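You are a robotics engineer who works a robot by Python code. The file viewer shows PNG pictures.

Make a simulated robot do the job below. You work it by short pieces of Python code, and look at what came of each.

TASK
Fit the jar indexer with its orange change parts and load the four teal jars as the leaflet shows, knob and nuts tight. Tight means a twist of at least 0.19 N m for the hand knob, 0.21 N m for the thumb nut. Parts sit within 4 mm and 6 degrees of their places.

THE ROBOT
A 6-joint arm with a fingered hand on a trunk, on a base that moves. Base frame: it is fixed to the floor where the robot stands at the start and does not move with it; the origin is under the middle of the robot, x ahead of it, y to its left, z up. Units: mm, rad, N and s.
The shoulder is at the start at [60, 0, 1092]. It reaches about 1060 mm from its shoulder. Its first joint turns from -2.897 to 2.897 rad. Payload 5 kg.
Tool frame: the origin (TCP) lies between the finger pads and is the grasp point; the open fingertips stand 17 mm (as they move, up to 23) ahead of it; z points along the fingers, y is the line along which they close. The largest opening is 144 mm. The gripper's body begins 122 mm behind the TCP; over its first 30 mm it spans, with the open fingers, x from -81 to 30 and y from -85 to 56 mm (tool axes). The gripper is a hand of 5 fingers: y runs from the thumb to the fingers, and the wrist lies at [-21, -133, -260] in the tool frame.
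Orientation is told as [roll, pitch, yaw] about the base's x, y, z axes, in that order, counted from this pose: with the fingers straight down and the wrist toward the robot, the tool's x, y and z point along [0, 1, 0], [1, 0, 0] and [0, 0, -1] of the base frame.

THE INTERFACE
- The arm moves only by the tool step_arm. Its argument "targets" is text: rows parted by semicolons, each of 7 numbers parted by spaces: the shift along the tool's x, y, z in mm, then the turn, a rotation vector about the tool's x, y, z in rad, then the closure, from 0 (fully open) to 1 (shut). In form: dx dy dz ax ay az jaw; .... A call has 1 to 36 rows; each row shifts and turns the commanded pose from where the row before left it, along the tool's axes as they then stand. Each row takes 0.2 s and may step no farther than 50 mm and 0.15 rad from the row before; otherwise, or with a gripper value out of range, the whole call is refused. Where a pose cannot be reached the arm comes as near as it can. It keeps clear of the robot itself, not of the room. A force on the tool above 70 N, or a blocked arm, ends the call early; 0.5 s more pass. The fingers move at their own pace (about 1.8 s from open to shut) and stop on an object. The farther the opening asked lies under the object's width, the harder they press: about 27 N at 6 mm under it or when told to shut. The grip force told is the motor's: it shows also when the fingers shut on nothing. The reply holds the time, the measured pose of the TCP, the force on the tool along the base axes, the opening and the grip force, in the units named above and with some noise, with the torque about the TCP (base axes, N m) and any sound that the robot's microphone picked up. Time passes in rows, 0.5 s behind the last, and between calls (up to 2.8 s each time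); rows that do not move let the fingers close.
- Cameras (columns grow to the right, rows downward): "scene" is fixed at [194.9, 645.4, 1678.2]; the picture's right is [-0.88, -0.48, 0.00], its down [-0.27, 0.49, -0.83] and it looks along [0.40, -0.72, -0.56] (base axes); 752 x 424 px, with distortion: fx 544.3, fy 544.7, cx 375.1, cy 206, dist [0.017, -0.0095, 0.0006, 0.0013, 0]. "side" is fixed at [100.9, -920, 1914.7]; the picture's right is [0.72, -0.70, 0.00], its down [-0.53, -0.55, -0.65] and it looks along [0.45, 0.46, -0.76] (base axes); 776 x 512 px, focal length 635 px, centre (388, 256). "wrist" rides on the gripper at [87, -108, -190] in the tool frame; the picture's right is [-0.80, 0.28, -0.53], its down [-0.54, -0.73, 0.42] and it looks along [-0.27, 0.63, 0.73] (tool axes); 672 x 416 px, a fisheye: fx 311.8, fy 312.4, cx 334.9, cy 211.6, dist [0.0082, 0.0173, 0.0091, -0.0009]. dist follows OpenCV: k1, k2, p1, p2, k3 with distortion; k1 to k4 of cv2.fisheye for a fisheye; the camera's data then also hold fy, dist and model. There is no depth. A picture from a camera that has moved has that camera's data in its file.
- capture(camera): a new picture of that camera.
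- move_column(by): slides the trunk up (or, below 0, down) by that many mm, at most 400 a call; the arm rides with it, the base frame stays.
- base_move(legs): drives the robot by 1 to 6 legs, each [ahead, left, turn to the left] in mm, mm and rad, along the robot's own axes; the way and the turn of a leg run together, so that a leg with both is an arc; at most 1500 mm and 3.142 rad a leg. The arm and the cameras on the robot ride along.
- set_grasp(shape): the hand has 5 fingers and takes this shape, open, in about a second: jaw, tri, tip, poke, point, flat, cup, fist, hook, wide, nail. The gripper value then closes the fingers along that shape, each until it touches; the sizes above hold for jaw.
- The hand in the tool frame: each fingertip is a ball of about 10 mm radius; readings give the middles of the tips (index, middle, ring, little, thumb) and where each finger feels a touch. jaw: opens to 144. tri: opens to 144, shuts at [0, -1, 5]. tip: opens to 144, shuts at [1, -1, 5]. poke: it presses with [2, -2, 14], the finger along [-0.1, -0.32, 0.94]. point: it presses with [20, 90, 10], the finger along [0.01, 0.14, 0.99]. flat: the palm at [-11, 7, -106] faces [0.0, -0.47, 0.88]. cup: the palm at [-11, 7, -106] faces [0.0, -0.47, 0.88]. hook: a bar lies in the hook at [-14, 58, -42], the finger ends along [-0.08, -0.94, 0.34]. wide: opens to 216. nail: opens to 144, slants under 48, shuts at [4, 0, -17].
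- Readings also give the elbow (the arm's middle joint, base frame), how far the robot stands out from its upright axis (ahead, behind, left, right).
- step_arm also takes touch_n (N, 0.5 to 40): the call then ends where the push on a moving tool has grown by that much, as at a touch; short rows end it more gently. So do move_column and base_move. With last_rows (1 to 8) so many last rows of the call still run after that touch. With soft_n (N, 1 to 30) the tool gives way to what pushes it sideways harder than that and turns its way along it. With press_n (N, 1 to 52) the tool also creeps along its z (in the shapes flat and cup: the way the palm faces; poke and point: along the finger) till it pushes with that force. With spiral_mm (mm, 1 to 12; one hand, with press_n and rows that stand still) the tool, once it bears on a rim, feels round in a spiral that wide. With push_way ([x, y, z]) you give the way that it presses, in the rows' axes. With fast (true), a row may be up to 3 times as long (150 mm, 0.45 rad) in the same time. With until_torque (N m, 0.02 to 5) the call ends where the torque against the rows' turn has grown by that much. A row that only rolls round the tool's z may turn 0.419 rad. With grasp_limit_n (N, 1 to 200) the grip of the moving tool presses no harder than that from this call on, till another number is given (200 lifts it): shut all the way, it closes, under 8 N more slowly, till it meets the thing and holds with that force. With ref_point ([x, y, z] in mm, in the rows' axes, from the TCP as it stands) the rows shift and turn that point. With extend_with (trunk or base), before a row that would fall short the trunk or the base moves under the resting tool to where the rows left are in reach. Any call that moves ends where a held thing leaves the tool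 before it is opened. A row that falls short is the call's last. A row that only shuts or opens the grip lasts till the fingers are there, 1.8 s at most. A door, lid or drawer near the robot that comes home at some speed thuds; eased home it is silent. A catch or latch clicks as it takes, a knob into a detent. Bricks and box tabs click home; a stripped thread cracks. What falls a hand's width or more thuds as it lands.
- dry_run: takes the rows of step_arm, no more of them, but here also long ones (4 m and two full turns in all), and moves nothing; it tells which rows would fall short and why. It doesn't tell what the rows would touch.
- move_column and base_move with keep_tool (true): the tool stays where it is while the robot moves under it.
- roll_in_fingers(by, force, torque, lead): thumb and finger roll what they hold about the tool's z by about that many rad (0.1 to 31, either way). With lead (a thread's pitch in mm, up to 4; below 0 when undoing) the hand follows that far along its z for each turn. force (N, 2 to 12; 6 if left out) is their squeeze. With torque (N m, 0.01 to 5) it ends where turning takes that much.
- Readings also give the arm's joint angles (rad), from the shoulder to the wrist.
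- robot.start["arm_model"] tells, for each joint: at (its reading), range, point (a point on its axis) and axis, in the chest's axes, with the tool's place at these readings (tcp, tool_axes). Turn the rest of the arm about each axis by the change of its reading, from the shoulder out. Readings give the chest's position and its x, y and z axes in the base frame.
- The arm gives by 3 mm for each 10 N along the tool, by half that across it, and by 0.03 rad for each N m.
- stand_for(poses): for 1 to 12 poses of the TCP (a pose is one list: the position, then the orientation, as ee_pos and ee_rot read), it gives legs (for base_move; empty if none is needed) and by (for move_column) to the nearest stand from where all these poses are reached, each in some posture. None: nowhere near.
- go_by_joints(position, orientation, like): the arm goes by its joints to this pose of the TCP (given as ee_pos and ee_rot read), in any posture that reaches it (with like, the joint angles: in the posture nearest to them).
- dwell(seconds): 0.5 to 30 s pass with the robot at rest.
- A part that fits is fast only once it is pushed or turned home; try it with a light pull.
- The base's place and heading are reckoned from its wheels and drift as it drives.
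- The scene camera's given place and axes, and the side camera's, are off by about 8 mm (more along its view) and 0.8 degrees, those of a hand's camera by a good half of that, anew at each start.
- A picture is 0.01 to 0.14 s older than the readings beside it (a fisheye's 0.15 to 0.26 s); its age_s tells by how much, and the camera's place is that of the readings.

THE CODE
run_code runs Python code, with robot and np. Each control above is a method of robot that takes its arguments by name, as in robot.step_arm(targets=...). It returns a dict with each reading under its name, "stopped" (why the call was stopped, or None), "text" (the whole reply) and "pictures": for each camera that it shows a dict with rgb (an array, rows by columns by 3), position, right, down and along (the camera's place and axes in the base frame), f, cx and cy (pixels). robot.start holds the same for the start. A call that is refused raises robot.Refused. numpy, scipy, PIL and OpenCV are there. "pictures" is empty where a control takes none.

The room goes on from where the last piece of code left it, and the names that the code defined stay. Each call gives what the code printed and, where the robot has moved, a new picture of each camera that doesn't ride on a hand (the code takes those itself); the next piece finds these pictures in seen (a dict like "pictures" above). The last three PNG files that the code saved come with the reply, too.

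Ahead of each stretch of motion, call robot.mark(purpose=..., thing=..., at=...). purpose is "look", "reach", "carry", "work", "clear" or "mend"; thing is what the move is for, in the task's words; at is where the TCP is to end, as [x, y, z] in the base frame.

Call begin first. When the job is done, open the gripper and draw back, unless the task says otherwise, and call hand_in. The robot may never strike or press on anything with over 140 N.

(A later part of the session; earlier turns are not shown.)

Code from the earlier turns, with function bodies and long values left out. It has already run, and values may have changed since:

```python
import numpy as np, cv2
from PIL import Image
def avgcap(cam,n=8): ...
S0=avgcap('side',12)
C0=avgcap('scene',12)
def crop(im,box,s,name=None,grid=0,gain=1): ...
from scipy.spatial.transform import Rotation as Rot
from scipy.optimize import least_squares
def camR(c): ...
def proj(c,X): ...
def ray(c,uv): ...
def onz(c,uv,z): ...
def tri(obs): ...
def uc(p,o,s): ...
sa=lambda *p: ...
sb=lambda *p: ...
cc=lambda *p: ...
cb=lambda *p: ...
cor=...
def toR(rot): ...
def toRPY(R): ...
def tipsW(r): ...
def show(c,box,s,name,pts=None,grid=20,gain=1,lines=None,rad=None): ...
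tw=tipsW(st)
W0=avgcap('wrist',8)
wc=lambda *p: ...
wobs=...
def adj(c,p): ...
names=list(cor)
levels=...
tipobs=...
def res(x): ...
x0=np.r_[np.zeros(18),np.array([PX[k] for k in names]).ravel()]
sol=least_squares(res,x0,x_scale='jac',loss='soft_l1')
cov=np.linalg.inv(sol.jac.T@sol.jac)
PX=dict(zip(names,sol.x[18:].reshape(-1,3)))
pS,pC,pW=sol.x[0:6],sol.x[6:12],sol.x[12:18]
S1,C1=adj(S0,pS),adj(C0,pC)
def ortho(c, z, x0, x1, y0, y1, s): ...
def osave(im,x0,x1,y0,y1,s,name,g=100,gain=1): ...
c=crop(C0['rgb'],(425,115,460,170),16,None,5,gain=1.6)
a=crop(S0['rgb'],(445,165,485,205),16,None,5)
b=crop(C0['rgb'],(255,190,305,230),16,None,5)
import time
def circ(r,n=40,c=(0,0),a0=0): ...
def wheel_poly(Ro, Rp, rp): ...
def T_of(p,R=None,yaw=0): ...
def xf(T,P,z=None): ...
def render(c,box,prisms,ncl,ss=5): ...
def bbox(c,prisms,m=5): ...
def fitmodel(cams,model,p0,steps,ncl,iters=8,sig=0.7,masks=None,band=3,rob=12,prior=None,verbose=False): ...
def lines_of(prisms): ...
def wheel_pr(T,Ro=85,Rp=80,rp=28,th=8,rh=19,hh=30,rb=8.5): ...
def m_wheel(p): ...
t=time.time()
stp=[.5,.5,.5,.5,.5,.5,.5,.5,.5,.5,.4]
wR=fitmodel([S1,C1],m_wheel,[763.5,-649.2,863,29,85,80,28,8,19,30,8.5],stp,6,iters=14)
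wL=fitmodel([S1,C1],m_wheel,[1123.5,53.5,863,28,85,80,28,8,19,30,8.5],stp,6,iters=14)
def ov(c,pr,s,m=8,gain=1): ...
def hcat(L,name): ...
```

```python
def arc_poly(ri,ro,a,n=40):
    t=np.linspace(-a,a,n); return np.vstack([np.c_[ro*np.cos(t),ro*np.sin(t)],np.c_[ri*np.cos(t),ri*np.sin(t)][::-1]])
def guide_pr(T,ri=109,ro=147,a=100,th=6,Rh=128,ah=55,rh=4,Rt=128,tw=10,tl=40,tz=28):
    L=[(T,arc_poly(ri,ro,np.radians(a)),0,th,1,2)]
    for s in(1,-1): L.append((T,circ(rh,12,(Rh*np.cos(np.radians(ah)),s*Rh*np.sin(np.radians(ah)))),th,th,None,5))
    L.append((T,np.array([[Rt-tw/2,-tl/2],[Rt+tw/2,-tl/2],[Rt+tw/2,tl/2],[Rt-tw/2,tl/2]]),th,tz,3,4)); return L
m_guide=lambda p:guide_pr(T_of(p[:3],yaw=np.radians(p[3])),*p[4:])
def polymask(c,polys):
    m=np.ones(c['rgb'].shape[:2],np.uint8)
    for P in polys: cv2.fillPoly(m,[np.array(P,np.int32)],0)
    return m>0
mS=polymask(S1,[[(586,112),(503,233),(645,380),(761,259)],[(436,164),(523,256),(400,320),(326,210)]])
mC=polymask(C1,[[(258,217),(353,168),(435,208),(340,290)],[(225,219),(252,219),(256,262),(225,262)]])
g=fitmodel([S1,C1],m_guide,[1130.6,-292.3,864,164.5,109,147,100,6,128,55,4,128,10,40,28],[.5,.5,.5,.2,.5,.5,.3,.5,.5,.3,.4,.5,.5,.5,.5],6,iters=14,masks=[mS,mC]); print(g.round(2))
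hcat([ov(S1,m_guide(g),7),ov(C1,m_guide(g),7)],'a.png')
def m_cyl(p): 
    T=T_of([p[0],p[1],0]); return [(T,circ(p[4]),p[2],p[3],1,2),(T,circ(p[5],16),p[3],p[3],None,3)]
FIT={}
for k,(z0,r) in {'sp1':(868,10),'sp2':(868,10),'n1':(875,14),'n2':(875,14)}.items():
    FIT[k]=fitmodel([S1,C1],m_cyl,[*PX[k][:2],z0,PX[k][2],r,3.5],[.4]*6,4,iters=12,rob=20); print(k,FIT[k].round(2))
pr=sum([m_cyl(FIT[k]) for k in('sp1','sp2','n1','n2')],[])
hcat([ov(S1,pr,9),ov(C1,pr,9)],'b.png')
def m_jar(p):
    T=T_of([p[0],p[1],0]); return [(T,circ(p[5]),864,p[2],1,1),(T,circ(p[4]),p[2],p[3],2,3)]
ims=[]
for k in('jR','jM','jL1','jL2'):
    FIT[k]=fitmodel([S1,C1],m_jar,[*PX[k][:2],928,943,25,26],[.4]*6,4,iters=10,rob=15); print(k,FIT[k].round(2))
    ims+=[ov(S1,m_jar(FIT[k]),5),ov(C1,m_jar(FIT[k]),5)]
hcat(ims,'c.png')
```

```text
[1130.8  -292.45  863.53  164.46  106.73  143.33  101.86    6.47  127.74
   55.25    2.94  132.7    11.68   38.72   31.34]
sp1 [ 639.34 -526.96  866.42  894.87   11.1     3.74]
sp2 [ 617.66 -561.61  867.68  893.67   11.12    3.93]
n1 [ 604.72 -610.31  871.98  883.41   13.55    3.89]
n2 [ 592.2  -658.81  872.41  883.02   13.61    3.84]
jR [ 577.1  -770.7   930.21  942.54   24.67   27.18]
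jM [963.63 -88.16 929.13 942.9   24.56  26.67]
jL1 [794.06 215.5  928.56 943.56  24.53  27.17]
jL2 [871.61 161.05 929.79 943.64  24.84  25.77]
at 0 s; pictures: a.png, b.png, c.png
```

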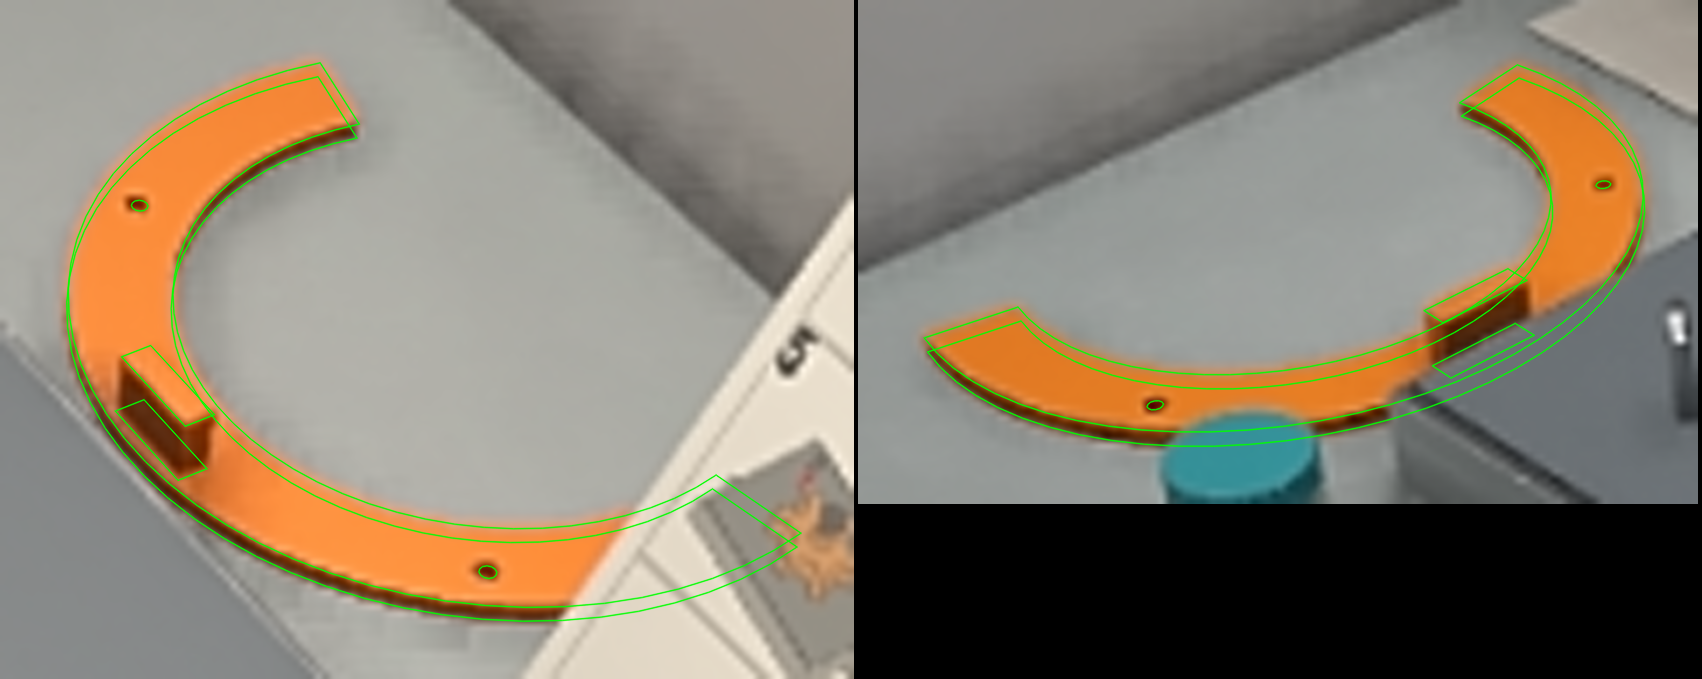

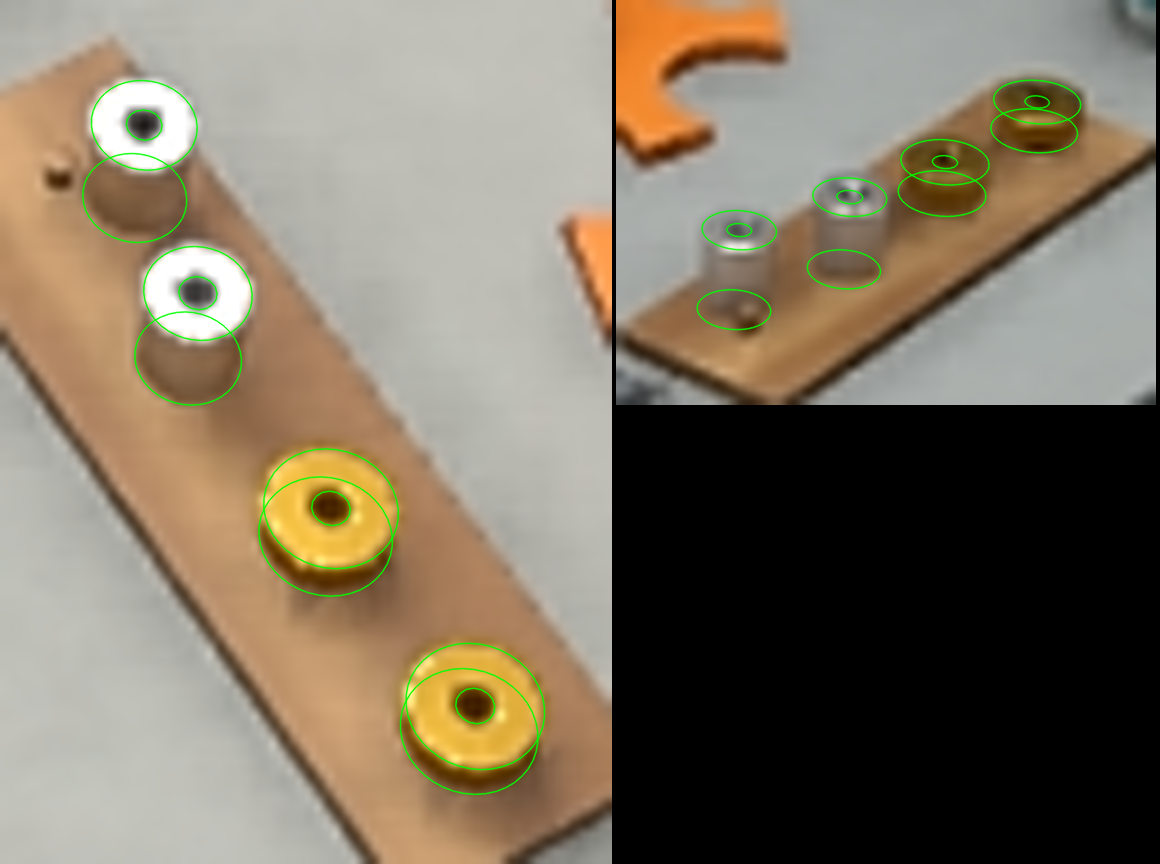

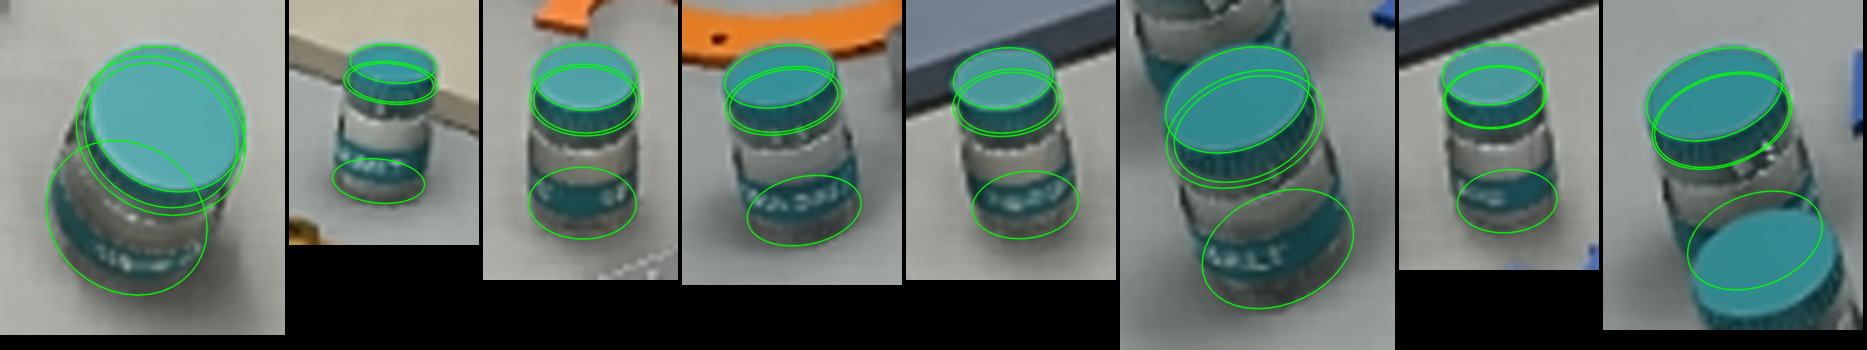

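```python
AM=robot.start['arm_model']; q0=np.array(AM['at']); AP=np.array(AM['point']); AX=np.array(AM['axis']); RNG=np.array(AM['range']); JI=[0,1,3,4,5,6]
def fk(q,full=False):
    T=np.eye(4); pts=[]; axs=[]
    for i in JI:
        pts.append(xf(T,AP[i])[0]); a=AX[i]/np.linalg.norm(AX[i]); axs.append(T[:3,:3]@a)
        R=Rot.from_rotvec(a*(q[i]-q0[i])).as_matrix(); E=np.eye(4); E[:3,:3]=R; E[:3,3]=AP[i]-R@AP[i]; T=T@E
    Tt=T@T_of(AM['tcp'],np.array(AM['tool_axes']).T)
    return (Tt,np.array(pts),np.array(axs)) if full else Tt
def ik(Tg,q,n=60):
    q=np.array(q,float)
    for it in range(n):
        T,pts,axs=fk(q,True); e=np.r_[(Tg[:3,3]-T[:3,3])/300,Rot.from_matrix(Tg[:3,:3]@T[:3,:3].T).as_rotvec()]
        if np.abs(e).max()<2e-4: break
        J=np.vstack([np.cross(axs,T[:3,3]-pts).T/300,axs.T]); d=J.T@np.linalg.solve(J@J.T+1e-3*np.eye(6),e)
        d*=min(1,0.4/np.abs(d).max()); q[JI]+=d; q=np.clip(q,RNG[:,0],RNG[:,1])
    return q,np.linalg.norm(e[:3])*300,np.linalg.norm(e[3:]),np.linalg.svd(np.vstack([np.cross(axs,T[:3,3]-pts).T/300,axs.T]))[1][-1]
ANG=np.radians(-14.6); U=np.array([np.cos(ANG),np.sin(ANG),0]); V=np.array([-np.sin(ANG),np.cos(ANG),0]); Z=np.array([0,0,1.])
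def pose(p,yaw,pitch=0,roll=0): return T_of(p,toR([roll,pitch,np.radians(yaw)]))
def interp(Ts,ds=40,da=0.12):
    out=[]
    for A,B in zip(Ts[:-1],Ts[1:]):
        rv=Rot.from_matrix(B[:3,:3]@A[:3,:3].T).as_rotvec(); n=int(max(1,np.ceil(max(np.linalg.norm(B[:3,3]-A[:3,3])/ds,np.linalg.norm(rv)/da))))
        for k in range(1,n+1): out.append(T_of(A[:3,3]+(B[:3,3]-A[:3,3])*k/n,Rot.from_rotvec(rv*k/n).as_matrix()@A[:3,:3]))
    return out
def simpath(Tc,Ts,q,pr=True,names=None):
    Ti=np.linalg.inv(Tc); 
    for k,(A,B) in enumerate(zip(Ts[:-1],Ts[1:])):
        w=0;sm=9;dq=0
        for T in interp([A,B]):
            qn,ep,er,s=ik(Ti@T,q); dq=max(dq,np.abs(qn-q).max()); q=qn; w=max(w,ep+er*300); sm=min(sm,s)
        if pr: print(names[k+1] if names else k,'err %.1f smin %.2f dq %.2f'%(w,sm,dq),q[JI].round(2),'elbow',xf(Tc,fk(q,True)[1][2])[0].round())
    return q
SH=np.array([779.6,-296.8,0]); TAB=np.array([1002.95,-256.9,0])
for k,p in [('edgeL',[740,320,0]),('edgeR',[440,-815,0]),('shaft',SH),('tab',TAB)]: print(k,np.dot(p,U).round(),np.dot(p,V).round())
def chest(u,v,h,z=1092): return T_of(u*U+v*V+z*Z,yaw=np.radians(h))
seq=[('wR',pose([764,-650,1000],-31)),('wRd',pose([764,-650,893],-31)),('up',pose([764,-650,1050],-31)),('sh',pose(SH+1050*Z,-15)),('shd',pose(SH+945*Z,-15)),('sh',pose(SH+1050*Z,-15)),
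('wL',pose([1123,53,1000],29)),('wLd',pose([1123,53,893],29)),('sh',pose(SH+1050*Z,-15)),('knob',pose([776,-845,890],-50)),('sh',pose(SH+1020*Z,-15)),('sp',pose([639,-527,890],-15)),('studL',pose([877,-215,935],-15)),
('tab',pose(TAB+890*Z,-15)),('tabup',pose(TAB+1040*Z,-15)),('t90',pose(SH+133*U+1040*Z,75)),('t180',pose(SH+133*U+1040*Z,165)),('t180d',pose(SH+133*U+965*Z,165)),('t180',pose(SH+133*U+1040*Z,165)),('t90',pose(SH+1060*Z,75)),('nut',pose([592,-659,890],-15)),('jR',pose([577,-771,935],-30)),('sh',pose(SH+1080*Z,-15)),('jL1',pose([794,215,935],20))]
Tc=chest(275,-90,-14.6)
q,ep,er,s=ik(np.linalg.inv(Tc)@pose([450,-450,1188],-14.6),q0); print(q,ep)
simpath(Tc,[pose([450,-450,1188],-14.6)]+[s[1] for s in seq],q,names=['']+[s[0] for s in seq])
```

```text
edgeL 635.0 496.0
edgeR 631.0 -678.0
shaft 829.0 -91.0
tab 1035.0 4.0
[ 1.26561646 -0.52937866  0.          2.12042166  0.13304893  1.64215965
 -1.82912719] 0.0337852169278057
wR err 0.0 smin 0.24 dq 0.15 [ 0.65  0.36  1.68  0.28  0.62 -0.83] elbow [ 401. -298. 1410.]
wRd err 0.1 smin 0.15 dq 0.13 [ 0.65  0.5   1.76  0.59  0.4  -1.06] elbow [ 428. -331. 1384.]
up err 0.0 smin 0.18 dq 0.14 [ 0.65  0.31  1.61  0.18  0.74 -0.79] elbow [ 393. -287. 1417.]
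sh err 0.0 smin 0.20 dq 0.12 [ 0.06 -0.19  2.19 -0.08  0.57 -0.25] elbow [ 276. -163. 1447.]
shd err 0.0 smin 0.09 dq 0.11 [ 0.06 -0.03  2.33  0.1   0.24 -0.26] elbow [ 328. -180. 1447.]
sh err 0.1 smin 0.13 dq 0.11 [ 0.06 -0.19  2.19 -0.08  0.57 -0.25] elbow [ 276. -163. 1447.]
wL err 0.1 smin 0.15 dq 0.29 [-0.45  0.98  0.67 -0.03  1.03 -0.68] elbow [ 612. -110. 1255.]
wLd err 0.0 smin 0.17 dq 0.10 [-0.45  1.04  0.83  0.1   0.78 -0.69] elbow [ 621. -108. 1237.]
sh err 0.1 smin 0.17 dq 0.24 [ 0.06 -0.19  2.19 -0.08  0.57 -0.25] elbow [ 276. -163. 1447.]
knob err 0.0 smin 0.17 dq 0.16 [ 0.75  0.9   1.08  0.01  0.6  -0.4 ] elbow [ 464. -426. 1280.]
sh err 0.0 smin 0.15 dq 0.16 [ 0.06 -0.15  2.24 -0.04  0.48 -0.24] elbow [ 287. -166. 1448.]
sp err 0.1 smin 0.15 dq 0.25 [ 0.78  0.17  2.26  0.99  0.56 -1.89] elbow [ 352. -256. 1434.]
studL err 0.1 smin 0.07 dq 0.45 [-0.19  0.19  2.09 -0.56  0.29  0.55] elbow [ 406. -178. 1432.]
tab err 0.0 smin 0.11 dq 0.12 [-0.13  0.56  1.66 -0.38  0.33  0.31] elbow [ 523. -199. 1370.]
tabup err 0.0 smin 0.17 dq 0.09 [-0.13  0.39  1.52 -0.32  0.68  0.06] elbow [ 473. -193. 1404.]
t90 err 0.1 smin 0.27 dq 0.26 [ 0.21  0.67  1.1   0.05  1.85 -2.44] elbow [ 527. -283. 1344.]
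t180 err 508.2 smin 0.04 dq 0.26 [-0.05  0.93  0.61 -1.39  2.86 -3.  ] elbow [ 604. -233. 1271.]
t180d err 486.9 smin 0.05 dq 0.06 [-0.07  1.05  0.61 -1.28  2.86 -3.  ] elbow [ 623. -230. 1234.]
t180 err 508.2 smin 0.05 dq 0.06 [-0.05  0.93  0.61 -1.39  2.86 -3.  ] elbow [ 604. -233. 1271.]
t90 err 469.4 smin 0.05 dq 0.23 [ 0.26  0.27  1.65  0.1   1.73 -2.51] elbow [ 417. -236. 1423.]
nut err 0.0 smin 0.28 dq 0.07 [ 1.    0.4   1.93  0.76  0.77 -1.93] elbow [ 356. -336. 1403.]
jR err 0.0 smin 0.28 dq 0.11 [ 1.05  0.5   1.64  0.57  0.77 -1.52] elbow [ 355. -369. 1383.]
sh err 0.0 smin 0.21 dq 0.14 [ 0.06 -0.22  2.14 -0.11  0.66 -0.26] elbow [ 267. -160. 1446.]
jL1 err 0.0 smin 0.16 dq 0.10 [-0.96  0.31  1.92 -0.75  0.42  0.8 ] elbow [ 412.  -77. 1417.]
at 0 s; pictures: none, as the robot has not moved
```

```python
for (u,v,z) in [(320,-90,1170),(320,-150,1170),(340,-90,1130),(320,-30,1170)]:
    Tc=chest(u,v,-14.6,z); print('---',u,v,z)
    A=pose(TAB+1000*Z,-15); q,ep,er,s=ik(np.linalg.inv(Tc)@A,[-.13,.39,0,1.52,-.32,.68,.06]); 
    seq=[('tab',pose(TAB+890*Z,-15)),('tabup',pose(TAB+1030*Z,-15)),('t90',pose(SH+100*U+60*V+1040*Z,-105)),('t180',pose(SH+133*U+1020*Z,-194.6)),('t180d',pose(SH+133*U+955*Z,-194.6))]
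    simpath(Tc,[A]+[s[1] for s in seq],q,names=['']+[s[0] for s in seq])
print(robot.stand_for(poses=[[*(SH+133*U+955*Z),0,0,np.radians(165.4)],[*(SH+133*U+1020*Z),0,0,np.radians(165.4)],[*(TAB+890*Z),0,0,np.radians(-15)]]))
a=crop(C0['rgb'],(350,150,752,424),3,'a.png',20,gain=1.8)
a=crop(S0['rgb'],(0,200,400,512),3,'b.png',20,gain=1.3)
```

```text
--- 320 -90 1170
tab err 0.1 smin 0.04 dq 0.40 [-0.14  0.6   1.84 -1.02  0.12  1.08] elbow [ 577. -209. 1439.]
tabup err 0.1 smin 0.07 dq 0.39 [-0.14  0.37  1.79 -0.36  0.41  0.26] elbow [ 508. -201. 1486.]
t90 err 0.1 smin 0.18 dq 0.30 [-0.35  0.45  1.65 -1.1   1.61  1.68] elbow [ 533. -165. 1472.]
t180 err 0.0 smin 0.13 dq 0.08 [-0.03  0.94  0.89 -1.02  2.56  2.14] elbow [ 646. -252. 1347.]
t180d err 0.0 smin 0.16 dq 0.12 [-0.03  1.    0.94 -0.85  2.34  2.3 ] elbow [ 656. -254. 1328.]
--- 320 -150 1170
tab err 0.1 smin 0.07 dq 0.29 [-0.25  0.63  1.8  -1.11  0.2   1.21] elbow [ 570. -242. 1434.]
tabup err 0.1 smin 0.09 dq 0.28 [-0.25  0.4   1.75 -0.53  0.46  0.47] elbow [ 503. -241. 1481.]
t90 err 0.1 smin 0.20 dq 0.24 [-0.45  0.51  1.56 -1.1   1.71  1.69] elbow [ 533. -202. 1461.]
t180 err 0.0 smin 0.13 dq 0.08 [-0.11  0.96  0.86 -0.98  2.59  2.21] elbow [ 639. -285. 1341.]
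t180d err 0.1 smin 0.15 dq 0.13 [-0.11  1.02  0.91 -0.81  2.36  2.37] elbow [ 649. -287. 1323.]
--- 340 -90 1130
tab err 0.1 smin 0.06 dq 0.27 [-0.15  0.48  1.91 -0.75  0.16  0.79] elbow [ 563. -209. 1425.]
tabup err 0.1 smin 0.09 dq 0.26 [-0.15  0.27  1.82 -0.35  0.48  0.21] elbow [ 496. -202. 1461.]
t90 err 0.1 smin 0.21 dq 0.27 [-0.36  0.35  1.68 -1.12  1.69  1.62] elbow [ 523. -171. 1449.]
t180 err 0.0 smin 0.14 dq 0.08 [-0.03  0.83  0.98 -1.05  2.6   2.1 ] elbow [ 645. -252. 1340.]
t180d err 0.1 smin 0.17 dq 0.14 [-0.03  0.88  1.05 -0.86  2.35  2.29] elbow [ 655. -254. 1325.]
--- 320 -30 1170
tab err 0.1 smin 0.02 dq 0.26 [-0.03  0.59  1.86 -0.42  0.06  0.42] elbow [ 585. -177. 1442.]
tabup err 0.1 smin 0.06 dq 0.25 [-0.03  0.36  1.81 -0.16  0.38 -0.01] elbow [ 517. -161. 1488.]
t90 err 0.1 smin 0.16 dq 0.34 [-0.25  0.4   1.72 -1.1   1.52  1.66] elbow [ 535. -126. 1481.]
t180 err 0.0 smin 0.13 dq 0.08 [ 0.06  0.94  0.88 -1.07  2.57  2.05] elbow [ 655. -219. 1346.]
t180d err 0.0 smin 0.15 dq 0.13 [ 0.06  1.    0.94 -0.9   2.34  2.22] elbow [ 665. -222. 1327.]
{'stopped': None, 'text': 'legs: [[450.0, -225.0, 0.0]]\nby: -100.0', 'legs': [[450.0, -225.0, 0.0]], 'by': -100.0, 'pictures': {}}
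at 0 s; pictures: scene, side, a.png, b.png
```

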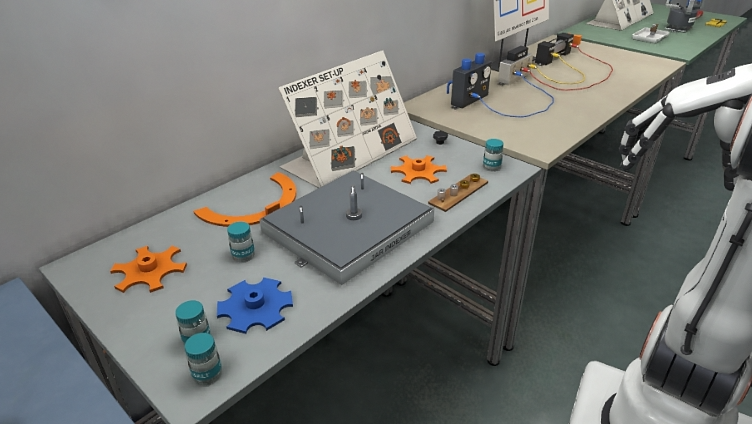

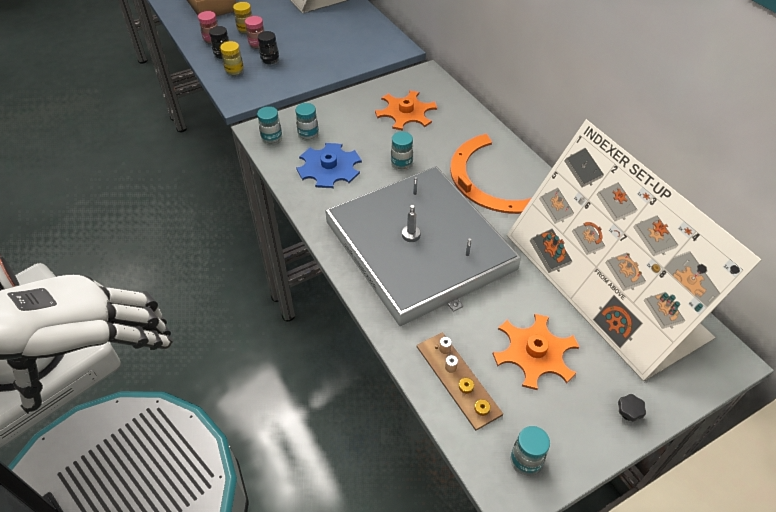

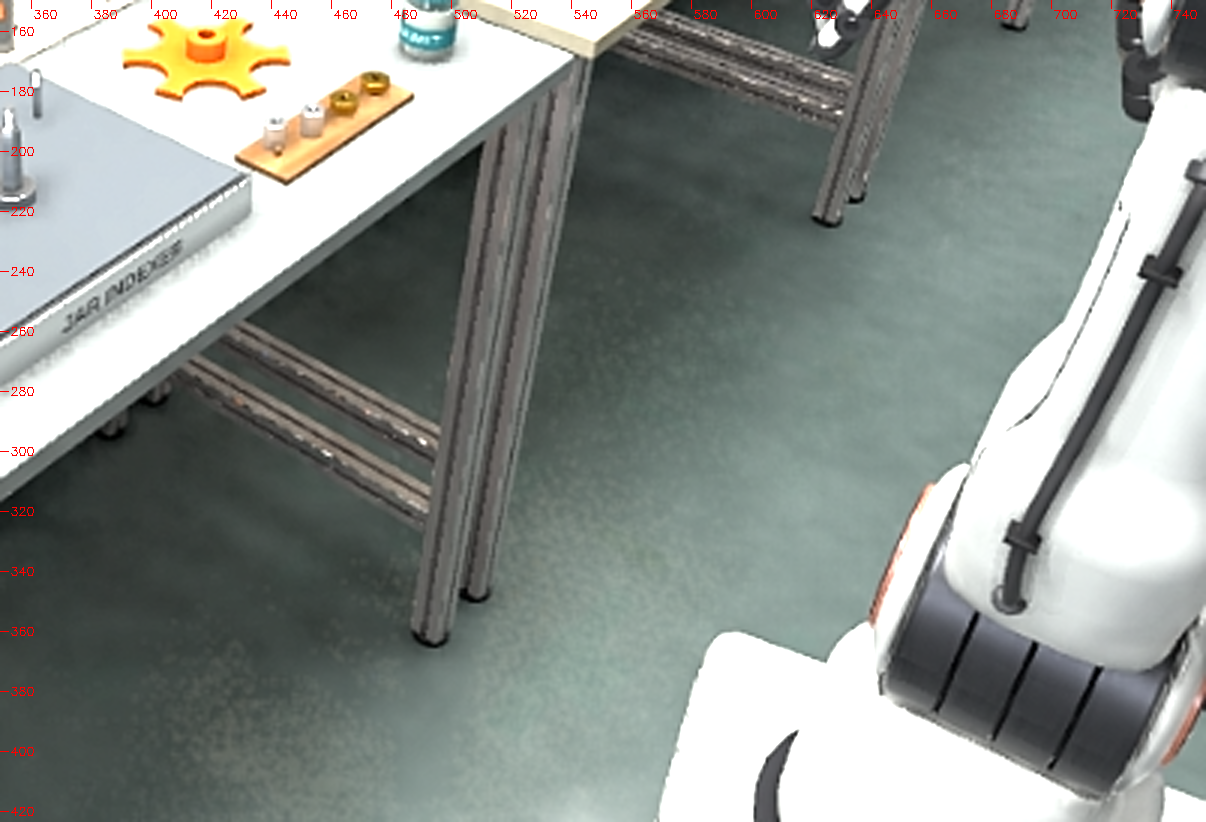

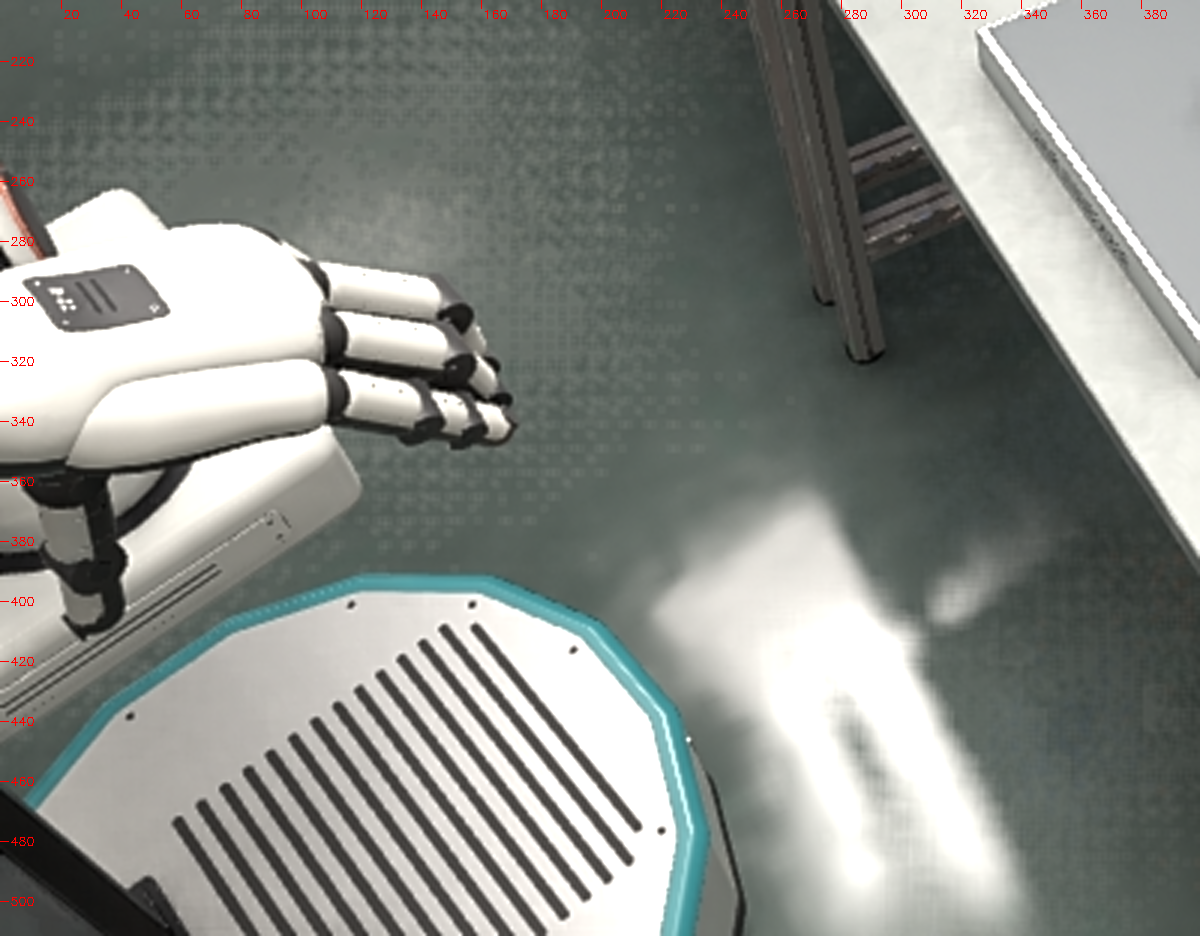

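```python
print('shelf corner',tri([(S1,np.array([40,263.])),(C1,np.array([595,360.]))]), onz(S1,[[40,263],[120,363]],759),onz(C1,[[595,360]],759))
Tc=chest(350,-130,0,1000)
A=T_of(Tc[:3,3]+[133,-335,96],toR([0,0,0]))
seq=[('wR',pose([740,-640,1010],-16)),('wRd',pose([764,-650,893],-16)),('up',pose([764,-650,1030],-16)),('sh',pose(SH+1030*Z,0)),('shd',pose(SH+945*Z,0)),('sh',pose(SH+1050*Z,0)),
('wL',pose([1123,53,1000],15)),('wLd',pose([1123,53,893],15)),('wL',pose([1123,53,1030],15)),('sh',pose(SH+1030*Z,31)),('sh',pose(SH+970*Z,31)),('knob',pose([776,-845,890],-50)),('sh',pose(SH+1020*Z,-15)),('sp',pose([639,-527,890],-15)),('studL',pose([877,-215,935],-15)),
('tab',pose(TAB+890*Z,-15)),('nut',pose([592,-659,890],-15)),('studR',pose([824,-419,950],-15)),('jR',pose([577,-771,935],-30)),('sh',pose(SH+1080*Z,-15)),('jL1',pose([794,215,935],20))]
q=simpath(Tc,[A]+[s[1] for s in seq],q0,names=['']+[s[0] for s in seq])
Tc=chest(350,-130,0,1140)
A=pose(TAB+1030*Z,-15); q,ep,er,s=ik(np.linalg.inv(Tc)@A,[-.13,.39,0,1.52,-.32,.68,.06]); 
seq=[('t90',pose(SH+60*U+60*V+1040*Z,-105)),('t180',pose(SH+133*U+1020*Z,-194.6)),('t180d',pose(SH+133*U+955*Z,-194.6))]
simpath(Tc,[A]+[s[1] for s in seq],q,names=['']+[s[0] for s in seq])
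print(Tc[:3,3])

last=dict(robot.start); JAW=0.0; LOG=[]
def cur(r=None):
    r=r or last; return T_of(r['ee_pos'],toR(r['ee_rot']))
def brief(r):
    keys=['time_s','ee_pos','ee_rot','ft_force','wrist_torque','finger_gap','gripper_force','stopped']
    print(' | '.join('%s %s'%(k,r.get(k)) for k in keys))
    known={'time_s','ee_pos','ee_rot','ft_force','wrist_torque','finger_gap','gripper_force','shape','joint angles','elbow','trunk travel left (down, up)','robot x, y, heading','stands out','chest position','chest axes'}
    for l in r['text'].split('\n'):
        if l.split(':')[0] not in known: print('   ',l)
def do(fn,**kw):
    global last
    r=getattr(robot,fn)(**kw); LOG.append((fn,kw,r['text']))
    if 'ee_pos' in r: last=r
    brief(r); return r
def rows_from(T0,Ts,jaws):
    out=[]; A=T0
    for T,j in zip(Ts,jaws):
        D=np.linalg.inv(A)@T; out.append(' '.join('%.3f'%v for v in D[:3,3])+' '+' '.join('%.5f'%v for v in Rot.from_matrix(D[:3,:3]).as_rotvec())+' %.4f'%j); A=T
    return '; '.join(out)
def plan(Ts,v=45,w=0.135,blend=40,acc=15,vend=6):
    # rounded path through the poses, eased in and out; returns poses and their place (0..n) on it
    pts=[];idx=[]; P=[T[:3,3] for T in Ts]; RV=[Rot.from_matrix(B[:3,:3]@A[:3,:3].T).as_rotvec() for A,B in zip(Ts[:-1],Ts[1:])]
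    L=[max(np.linalg.norm(b-a),np.linalg.norm(r)*v/w,1e-3) for a,b,r in zip(P[:-1],P[1:],RV)]; n=len(L)
    at=lambda i,t:(P[i]+(P[i+1]-P[i])*t,i+t)
    bl=[0]+[min(blend if np.isscalar(blend) else blend[i],L[i]*.5,L[i+1]*.5) for i in range(n-1)]+[0]
    for i in range(n):
        for t in np.linspace(bl[i]/L[i],1-bl[i+1]/L[i],30): p,s=at(i,t); pts.append(p); idx.append(s)
        if i<n-1:
            a,sa_=at(i,1-bl[i+1]/L[i]); b,sb_=at(i+1,bl[i+1]/L[i+1])
            for t in np.linspace(0,1,20)[1:-1]: pts.append((1-t)**2*a+2*t*(1-t)*P[i+1]+t*t*b); idx.append((1-t)**2*sa_+2*t*(1-t)*(i+1)+t*t*sb_)
    pts=np.array(pts); idx=np.array(idx)
    def Rat(s):
        i=min(int(s),n-1); return Rot.from_rotvec(RV[i]*(s-i)).as_matrix()@Ts[i][:3,:3]
    Rs=[Rat(s) for s in idx]
    d=np.array([0]+[max(np.linalg.norm(pts[k+1]-pts[k]),Rot.from_matrix(Rs[k+1]@Rs[k].T).magnitude()*v/w) for k in range(len(pts)-1)]).cumsum(); D=d[-1]
    for N in range(1,200):
        k=np.arange(N); sp=np.minimum(v,np.minimum(acc*(k+.8),vend+acc*(N-1-k)))
        if sp.sum()>=D: break
    s=np.cumsum(sp)*D/sp.sum(); d=d+np.arange(len(d))*1e-9; si=np.interp(s,d,idx); si[-1]=n
    return [T_of([np.interp(x,d,pts[:,j]) for j in range(3)],Rat(y)) for x,y in zip(s,si)],si
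def go(Ts,jaw=None,hold=0,v=45,w=0.135,blend=40,acc=15,vend=6,T0=None,dry=False,**kw):
    # jaw: closure at the end, or one for each waypoint
    global JAW
    if not isinstance(Ts,list): Ts=[Ts]
    T0=cur() if T0 is None else T0
    P,si=plan([T0]+Ts,v,w,blend,acc,vend)
    if jaw is None: J=np.full(len(P),JAW)
    elif np.isscalar(jaw): J=np.interp(si,[0,len(Ts)*0.7],[JAW,jaw])
    else: J=np.interp(si,np.arange(len(Ts)+1),[JAW]+list(jaw))
    P=P+[P[-1]]*hold; J=list(J)+[J[-1]]*hold
    if dry:
        print(len(P),'rows:',robot.dry_run(targets=rows_from(T0,P[:36],J[:36]))['text']); return P
    A=T0
    for k in range(0,len(P),36):
        r=do('step_arm',targets=rows_from(A,P[k:k+36],J[k:k+36]),**kw); A=P[min(k+36,len(P))-1]; JAW=J[min(k+36,len(P))-1]
        if r['stopped']: break
    return r
def grip(j,n=1,**kw):
    global JAW
    JAW=j; return do('step_arm',targets='; '.join(['0 0 0 0 0 0 %.4f'%j]*n),**kw)
cl=lambda gap:1-gap/144
```

```text
shelf corner (array([ 170.90361067,   27.58981431, 1045.90963103]), [array([ 2.2, -1.2]), array([2.9, 1.2])]) [[188.31107855 340.32199683 759.        ]
 [186.42296852 -36.6223072  759.        ]] [[ 166.43748196 -254.56240039  759.        ]]
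wR err 0.0 smin 0.36 dq 0.15 [ 1.04  0.09  1.77  0.3   1.02 -1.32] elbow [ 402. -274. 1349.]
wRd err 0.0 smin 0.28 dq 0.09 [ 1.01  0.25  1.87  0.54  0.75 -1.44] elbow [ 433. -320. 1333.]
up err 0.0 smin 0.31 dq 0.08 [ 1.01  0.14  1.66  0.25  1.06 -1.26] elbow [ 413. -288. 1345.]
sh err 0.0 smin 0.26 dq 0.11 [ 0.36 -0.43  2.21  0.07  0.89 -0.75] elbow [ 263. -175. 1339.]
shd err 0.0 smin 0.20 dq 0.09 [ 0.36 -0.36  2.37  0.25  0.64 -0.81] elbow [ 283. -182. 1345.]
sh err 0.0 smin 0.23 dq 0.11 [ 0.36 -0.43  2.16  0.04  0.95 -0.75] elbow [ 261. -174. 1338.]
wL err 0.1 smin 0.22 dq 0.19 [-0.32  0.69  0.94 -0.32  1.01 -0.19] elbow [ 609. -133. 1248.]
wLd err 0.0 smin 0.24 dq 0.10 [-0.32  0.73  1.15 -0.25  0.72 -0.09] elbow [ 617. -130. 1238.]
wL err 0.0 smin 0.20 dq 0.11 [-0.32  0.7   0.86 -0.34  1.1  -0.22] elbow [ 611. -132. 1245.]
sh err 0.1 smin 0.25 dq 0.21 [ 0.5  -0.26  2.08  0.29  1.25 -1.63] elbow [ 319. -188. 1352.]
sh err 0.0 smin 0.36 dq 0.07 [ 0.5  -0.22  2.19  0.4   1.1  -1.7 ] elbow [ 332. -194. 1354.]
knob err 0.0 smin 0.25 dq 0.17 [ 1.06  0.59  1.37  0.05  0.64 -0.49] elbow [ 480. -414. 1272.]
sh err 0.0 smin 0.22 dq 0.12 [ 0.24 -0.46  2.26 -0.23  0.81 -0.18] elbow [ 249. -184. 1335.]
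sp err 0.0 smin 0.21 dq 0.21 [ 1.14 -0.19  2.37  0.62  0.8  -1.67] elbow [ 355. -188. 1355.]
studL err 0.1 smin 0.15 dq 0.27 [-0.03 -0.12  2.19 -0.53  0.56  0.44] elbow [ 363. -214. 1356.]
tab err 0.0 smin 0.19 dq 0.10 [ 0.06  0.27  1.85 -0.43  0.47  0.33] elbow [ 499. -221. 1331.]
nut err 0.1 smin 0.14 dq 0.22 [ 1.36  0.11  2.05  0.55  0.97 -1.88] elbow [ 383. -291. 1347.]
studR err 0.0 smin 0.21 dq 0.18 [ 0.54 -0.14  2.16  0.19  0.59 -0.67] elbow [ 358. -209. 1356.]
jR err 0.0 smin 0.22 dq 0.13 [ 1.41  0.26  1.75  0.44  0.96 -1.54] elbow [ 387. -339. 1333.]
sh err 0.0 smin 0.26 dq 0.14 [ 0.24 -0.47  2.12 -0.28  0.99 -0.24] elbow [ 245. -183. 1334.]
jL1 err 0.0 smin 0.25 dq 0.11 [-0.86  0.15  1.88 -0.73  0.7   0.72] elbow [ 427. -143. 1344.]
t90 err 0.1 smin 0.20 dq 0.26 [-0.19  0.27  1.82 -1.09  1.68  1.72] elbow [ 498. -189. 1470.]
t180 err 0.0 smin 0.17 dq 0.07 [ 0.19  0.81  1.04 -0.95  2.52  2.21] elbow [ 645. -267. 1355.]
t180d err 0.0 smin 0.19 dq 0.12 [ 0.19  0.87  1.1  -0.79  2.29  2.37] elbow [ 656. -269. 1339.]
[ 305.9291931  -214.02646755 1140.        ]
at 0 s; pictures: none, as the robot has not moved
```

```python
robot.mark(purpose='reach',thing='first orange star wheel',at=[764,-650,892])
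do('base_move',legs=[[302,-213,0]])
print(last['robot x, y, heading'],last['chest position'])
do('move_column',by=-92)
do('set_grasp',shape='tri')
print(last['text'])
WP={}
def wcap(name,n=6):
    d=avgcap('wrist',n); d['T']=cur(); d['tips']=np.array(last['fingertips']); WP[name]=d; Image.fromarray(np.clip(d['rgb'],0,255).astype(np.uint8)).resize((1344,832),Image.BICUBIC).save('w.png'); return d
wcap('a');
```

```text
time_s 2.5 | ee_pos [433.4, -547.7, 1188.5] | ee_rot [0.001, 0.0, 0.006] | ft_force [0.3, -0.3, 0.3] | wrist_torque [-0.03, 0.0, 0.0] | finger_gap 143.9 | gripper_force 0.1 | stopped None
    fingertips: [[10.2, 80.3, 5.4], [-16.3, 82.4, 6.2], [-38.4, 83.1, 0.7], [-61.1, 80.3, -26.2], [-0.5, -82.8, 3.1]]
[303.4, -217.6, 0.004] [300.4, -214.6, 1091.5]
time_s 4.1 | ee_pos [434.0, -548.5, 1095.8] | ee_rot [0.002, -0.002, 0.004] | ft_force [-0.2, -0.7, 0.6] | wrist_torque [0.03, 0.0, -0.01] | finger_gap 143.9 | gripper_force 0.0 | stopped None
    fingertips: [[10.2, 80.3, 5.4], [-16.3, 82.4, 6.2], [-38.4, 83.1, 0.7], [-61.1, 80.3, -26.2], [-0.5, -82.8, 3.1]]
time_s 5.0 | ee_pos [433.8, -548.6, 1095.7] | ee_rot [0.001, -0.002, 0.004] | ft_force [-0.6, -0.7, 0.5] | wrist_torque [-0.03, -0.02, -0.01] | finger_gap 142.2 | gripper_force 0.0 | stopped None
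    fingertips: [[11.8, 81.6, 5.7], [-13.0, 82.5, 5.7], [-36.0, -10.2, -75.5], [-52.5, -12.5, -80.5], [-0.5, -82.8, 3.1]]
time_s: 5.0
ee_pos: [433.8, -548.6, 1095.7]
ee_rot: [0.001, -0.002, 0.004]
ft_force: [-0.6, -0.7, 0.5]
wrist_torque: [-0.03, -0.02, -0.01]
finger_gap: 142.2
gripper_force: 0.0
shape: tri
fingertips: [[11.8, 81.6, 5.7], [-13.0, 82.5, 5.7], [-36.0, -10.2, -75.5], [-52.5, -12.5, -80.5], [-0.5, -82.8, 3.1]]
joint angles: [1.74, -0.257, 0.0, 1.911, -0.005, 1.96, -2.396]
elbow: [371.0, -163.8, 1352.1]
trunk travel left (down, up): [-409.0, 181.0]
robot x, y, heading: [303.5, -217.6, 0.004]
stands out: [319.0, 319.0, 319.0, 423.0]
chest position: [301.0, -217.6, 1000.1]
chest axes: [[1.0, 0.0042, 0.0004], [-0.0042, 1.0, 0.0003], [-0.0004, -0.0003, 1.0]]
at 5 s; pictures: scene, side, w.png
```

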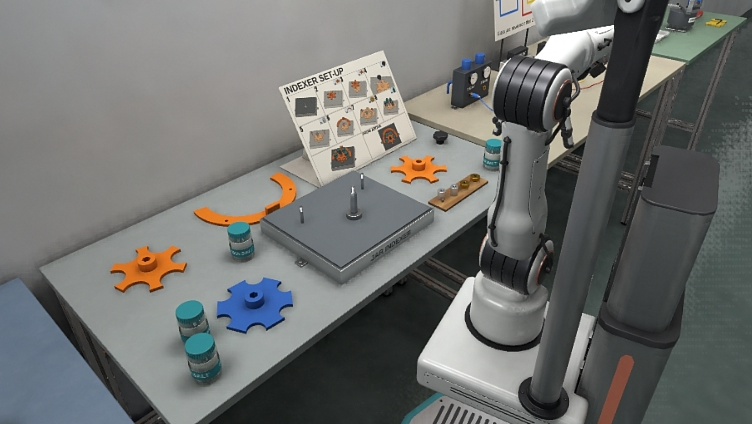

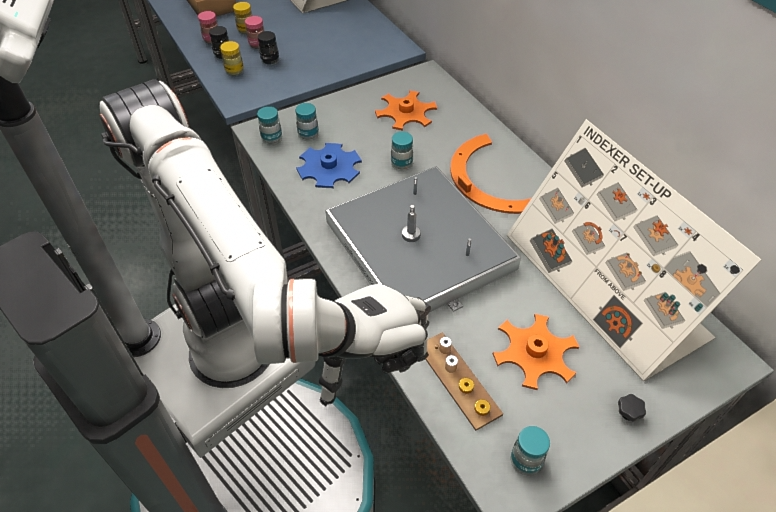

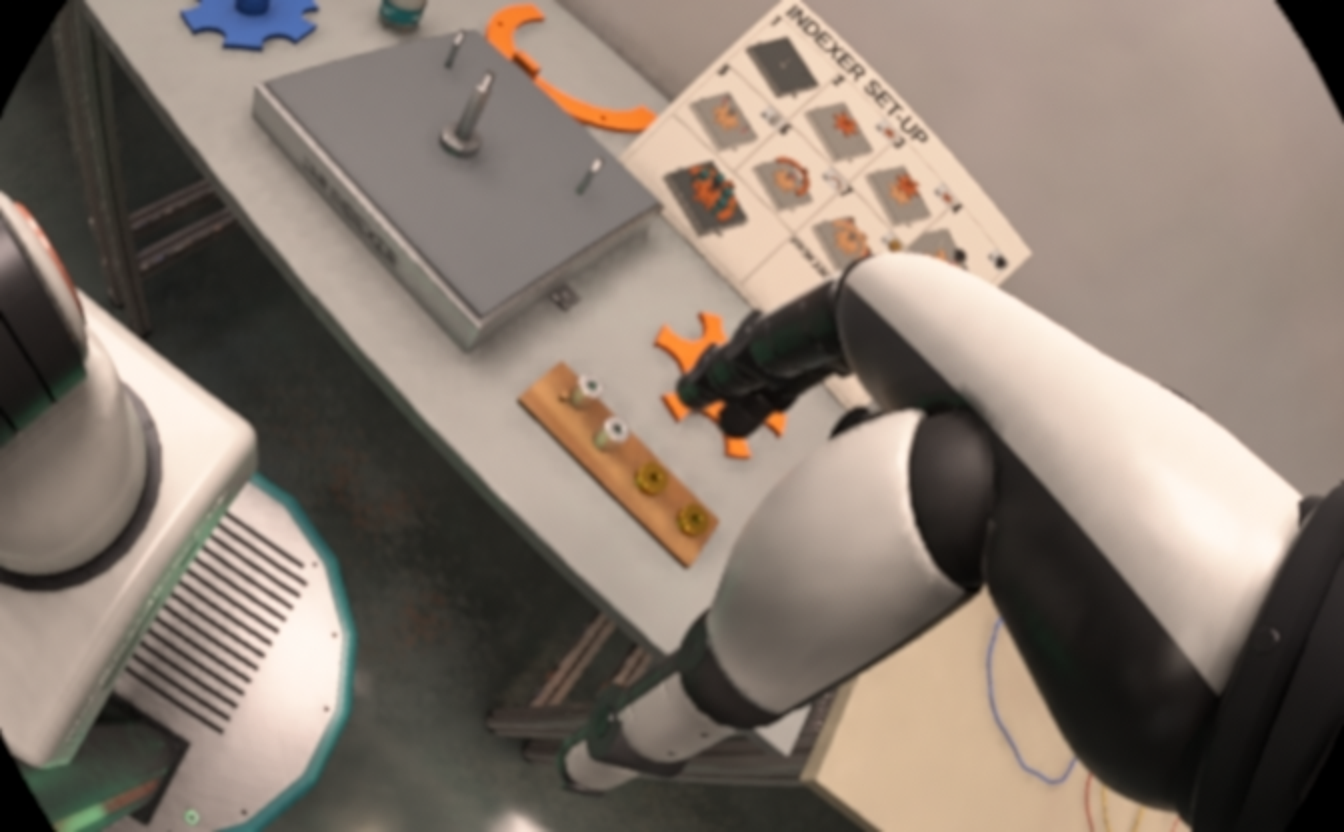

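```python
L=[robot.capture(camera='wrist')['pictures']['wrist'] for i in range(4)]
for l in L: print(l['position'],l['along'])
go([pose([735,-641,1010],-16),pose([764,-650,955],-16)],jaw=cl(66),hold=1)
print(last['joint angles'],last['chest position'])
wcap('b');
```

```text
[ 324.4 -461.8 1286.6] [ 0.6281 -0.265  -0.7316]
[ 324.4 -461.8 1286.6] [ 0.6281 -0.265  -0.7316]
[ 324.4 -461.8 1286.6] [ 0.6281 -0.265  -0.7316]
[ 324.4 -461.8 1286.6] [ 0.6281 -0.265  -0.7316]
time_s 8.6 | ee_pos [766.1, -649.6, 955.2] | ee_rot [0.003, 0.003, -0.278] | ft_force [-0.2, 0.9, -0.1] | wrist_torque [-0.01, 0.01, -0.03] | finger_gap 65.9 | gripper_force 0.0 | stopped None
    fingertips: [[11.6, 43.4, 6.3], [-12.3, 42.8, 5.8], [-36.1, -9.6, -79.1], [-50.8, -12.3, -88.3], [0.0, -44.7, 4.4]]
    joints allow a turn about the tool's z of: [0.349, -1.396]
[1.0, 0.188, 0.0, 1.782, 0.38, 0.881, -1.314] [301.5, -215.7, 1000.5]
at 9 s; pictures: scene, side, w.png
```

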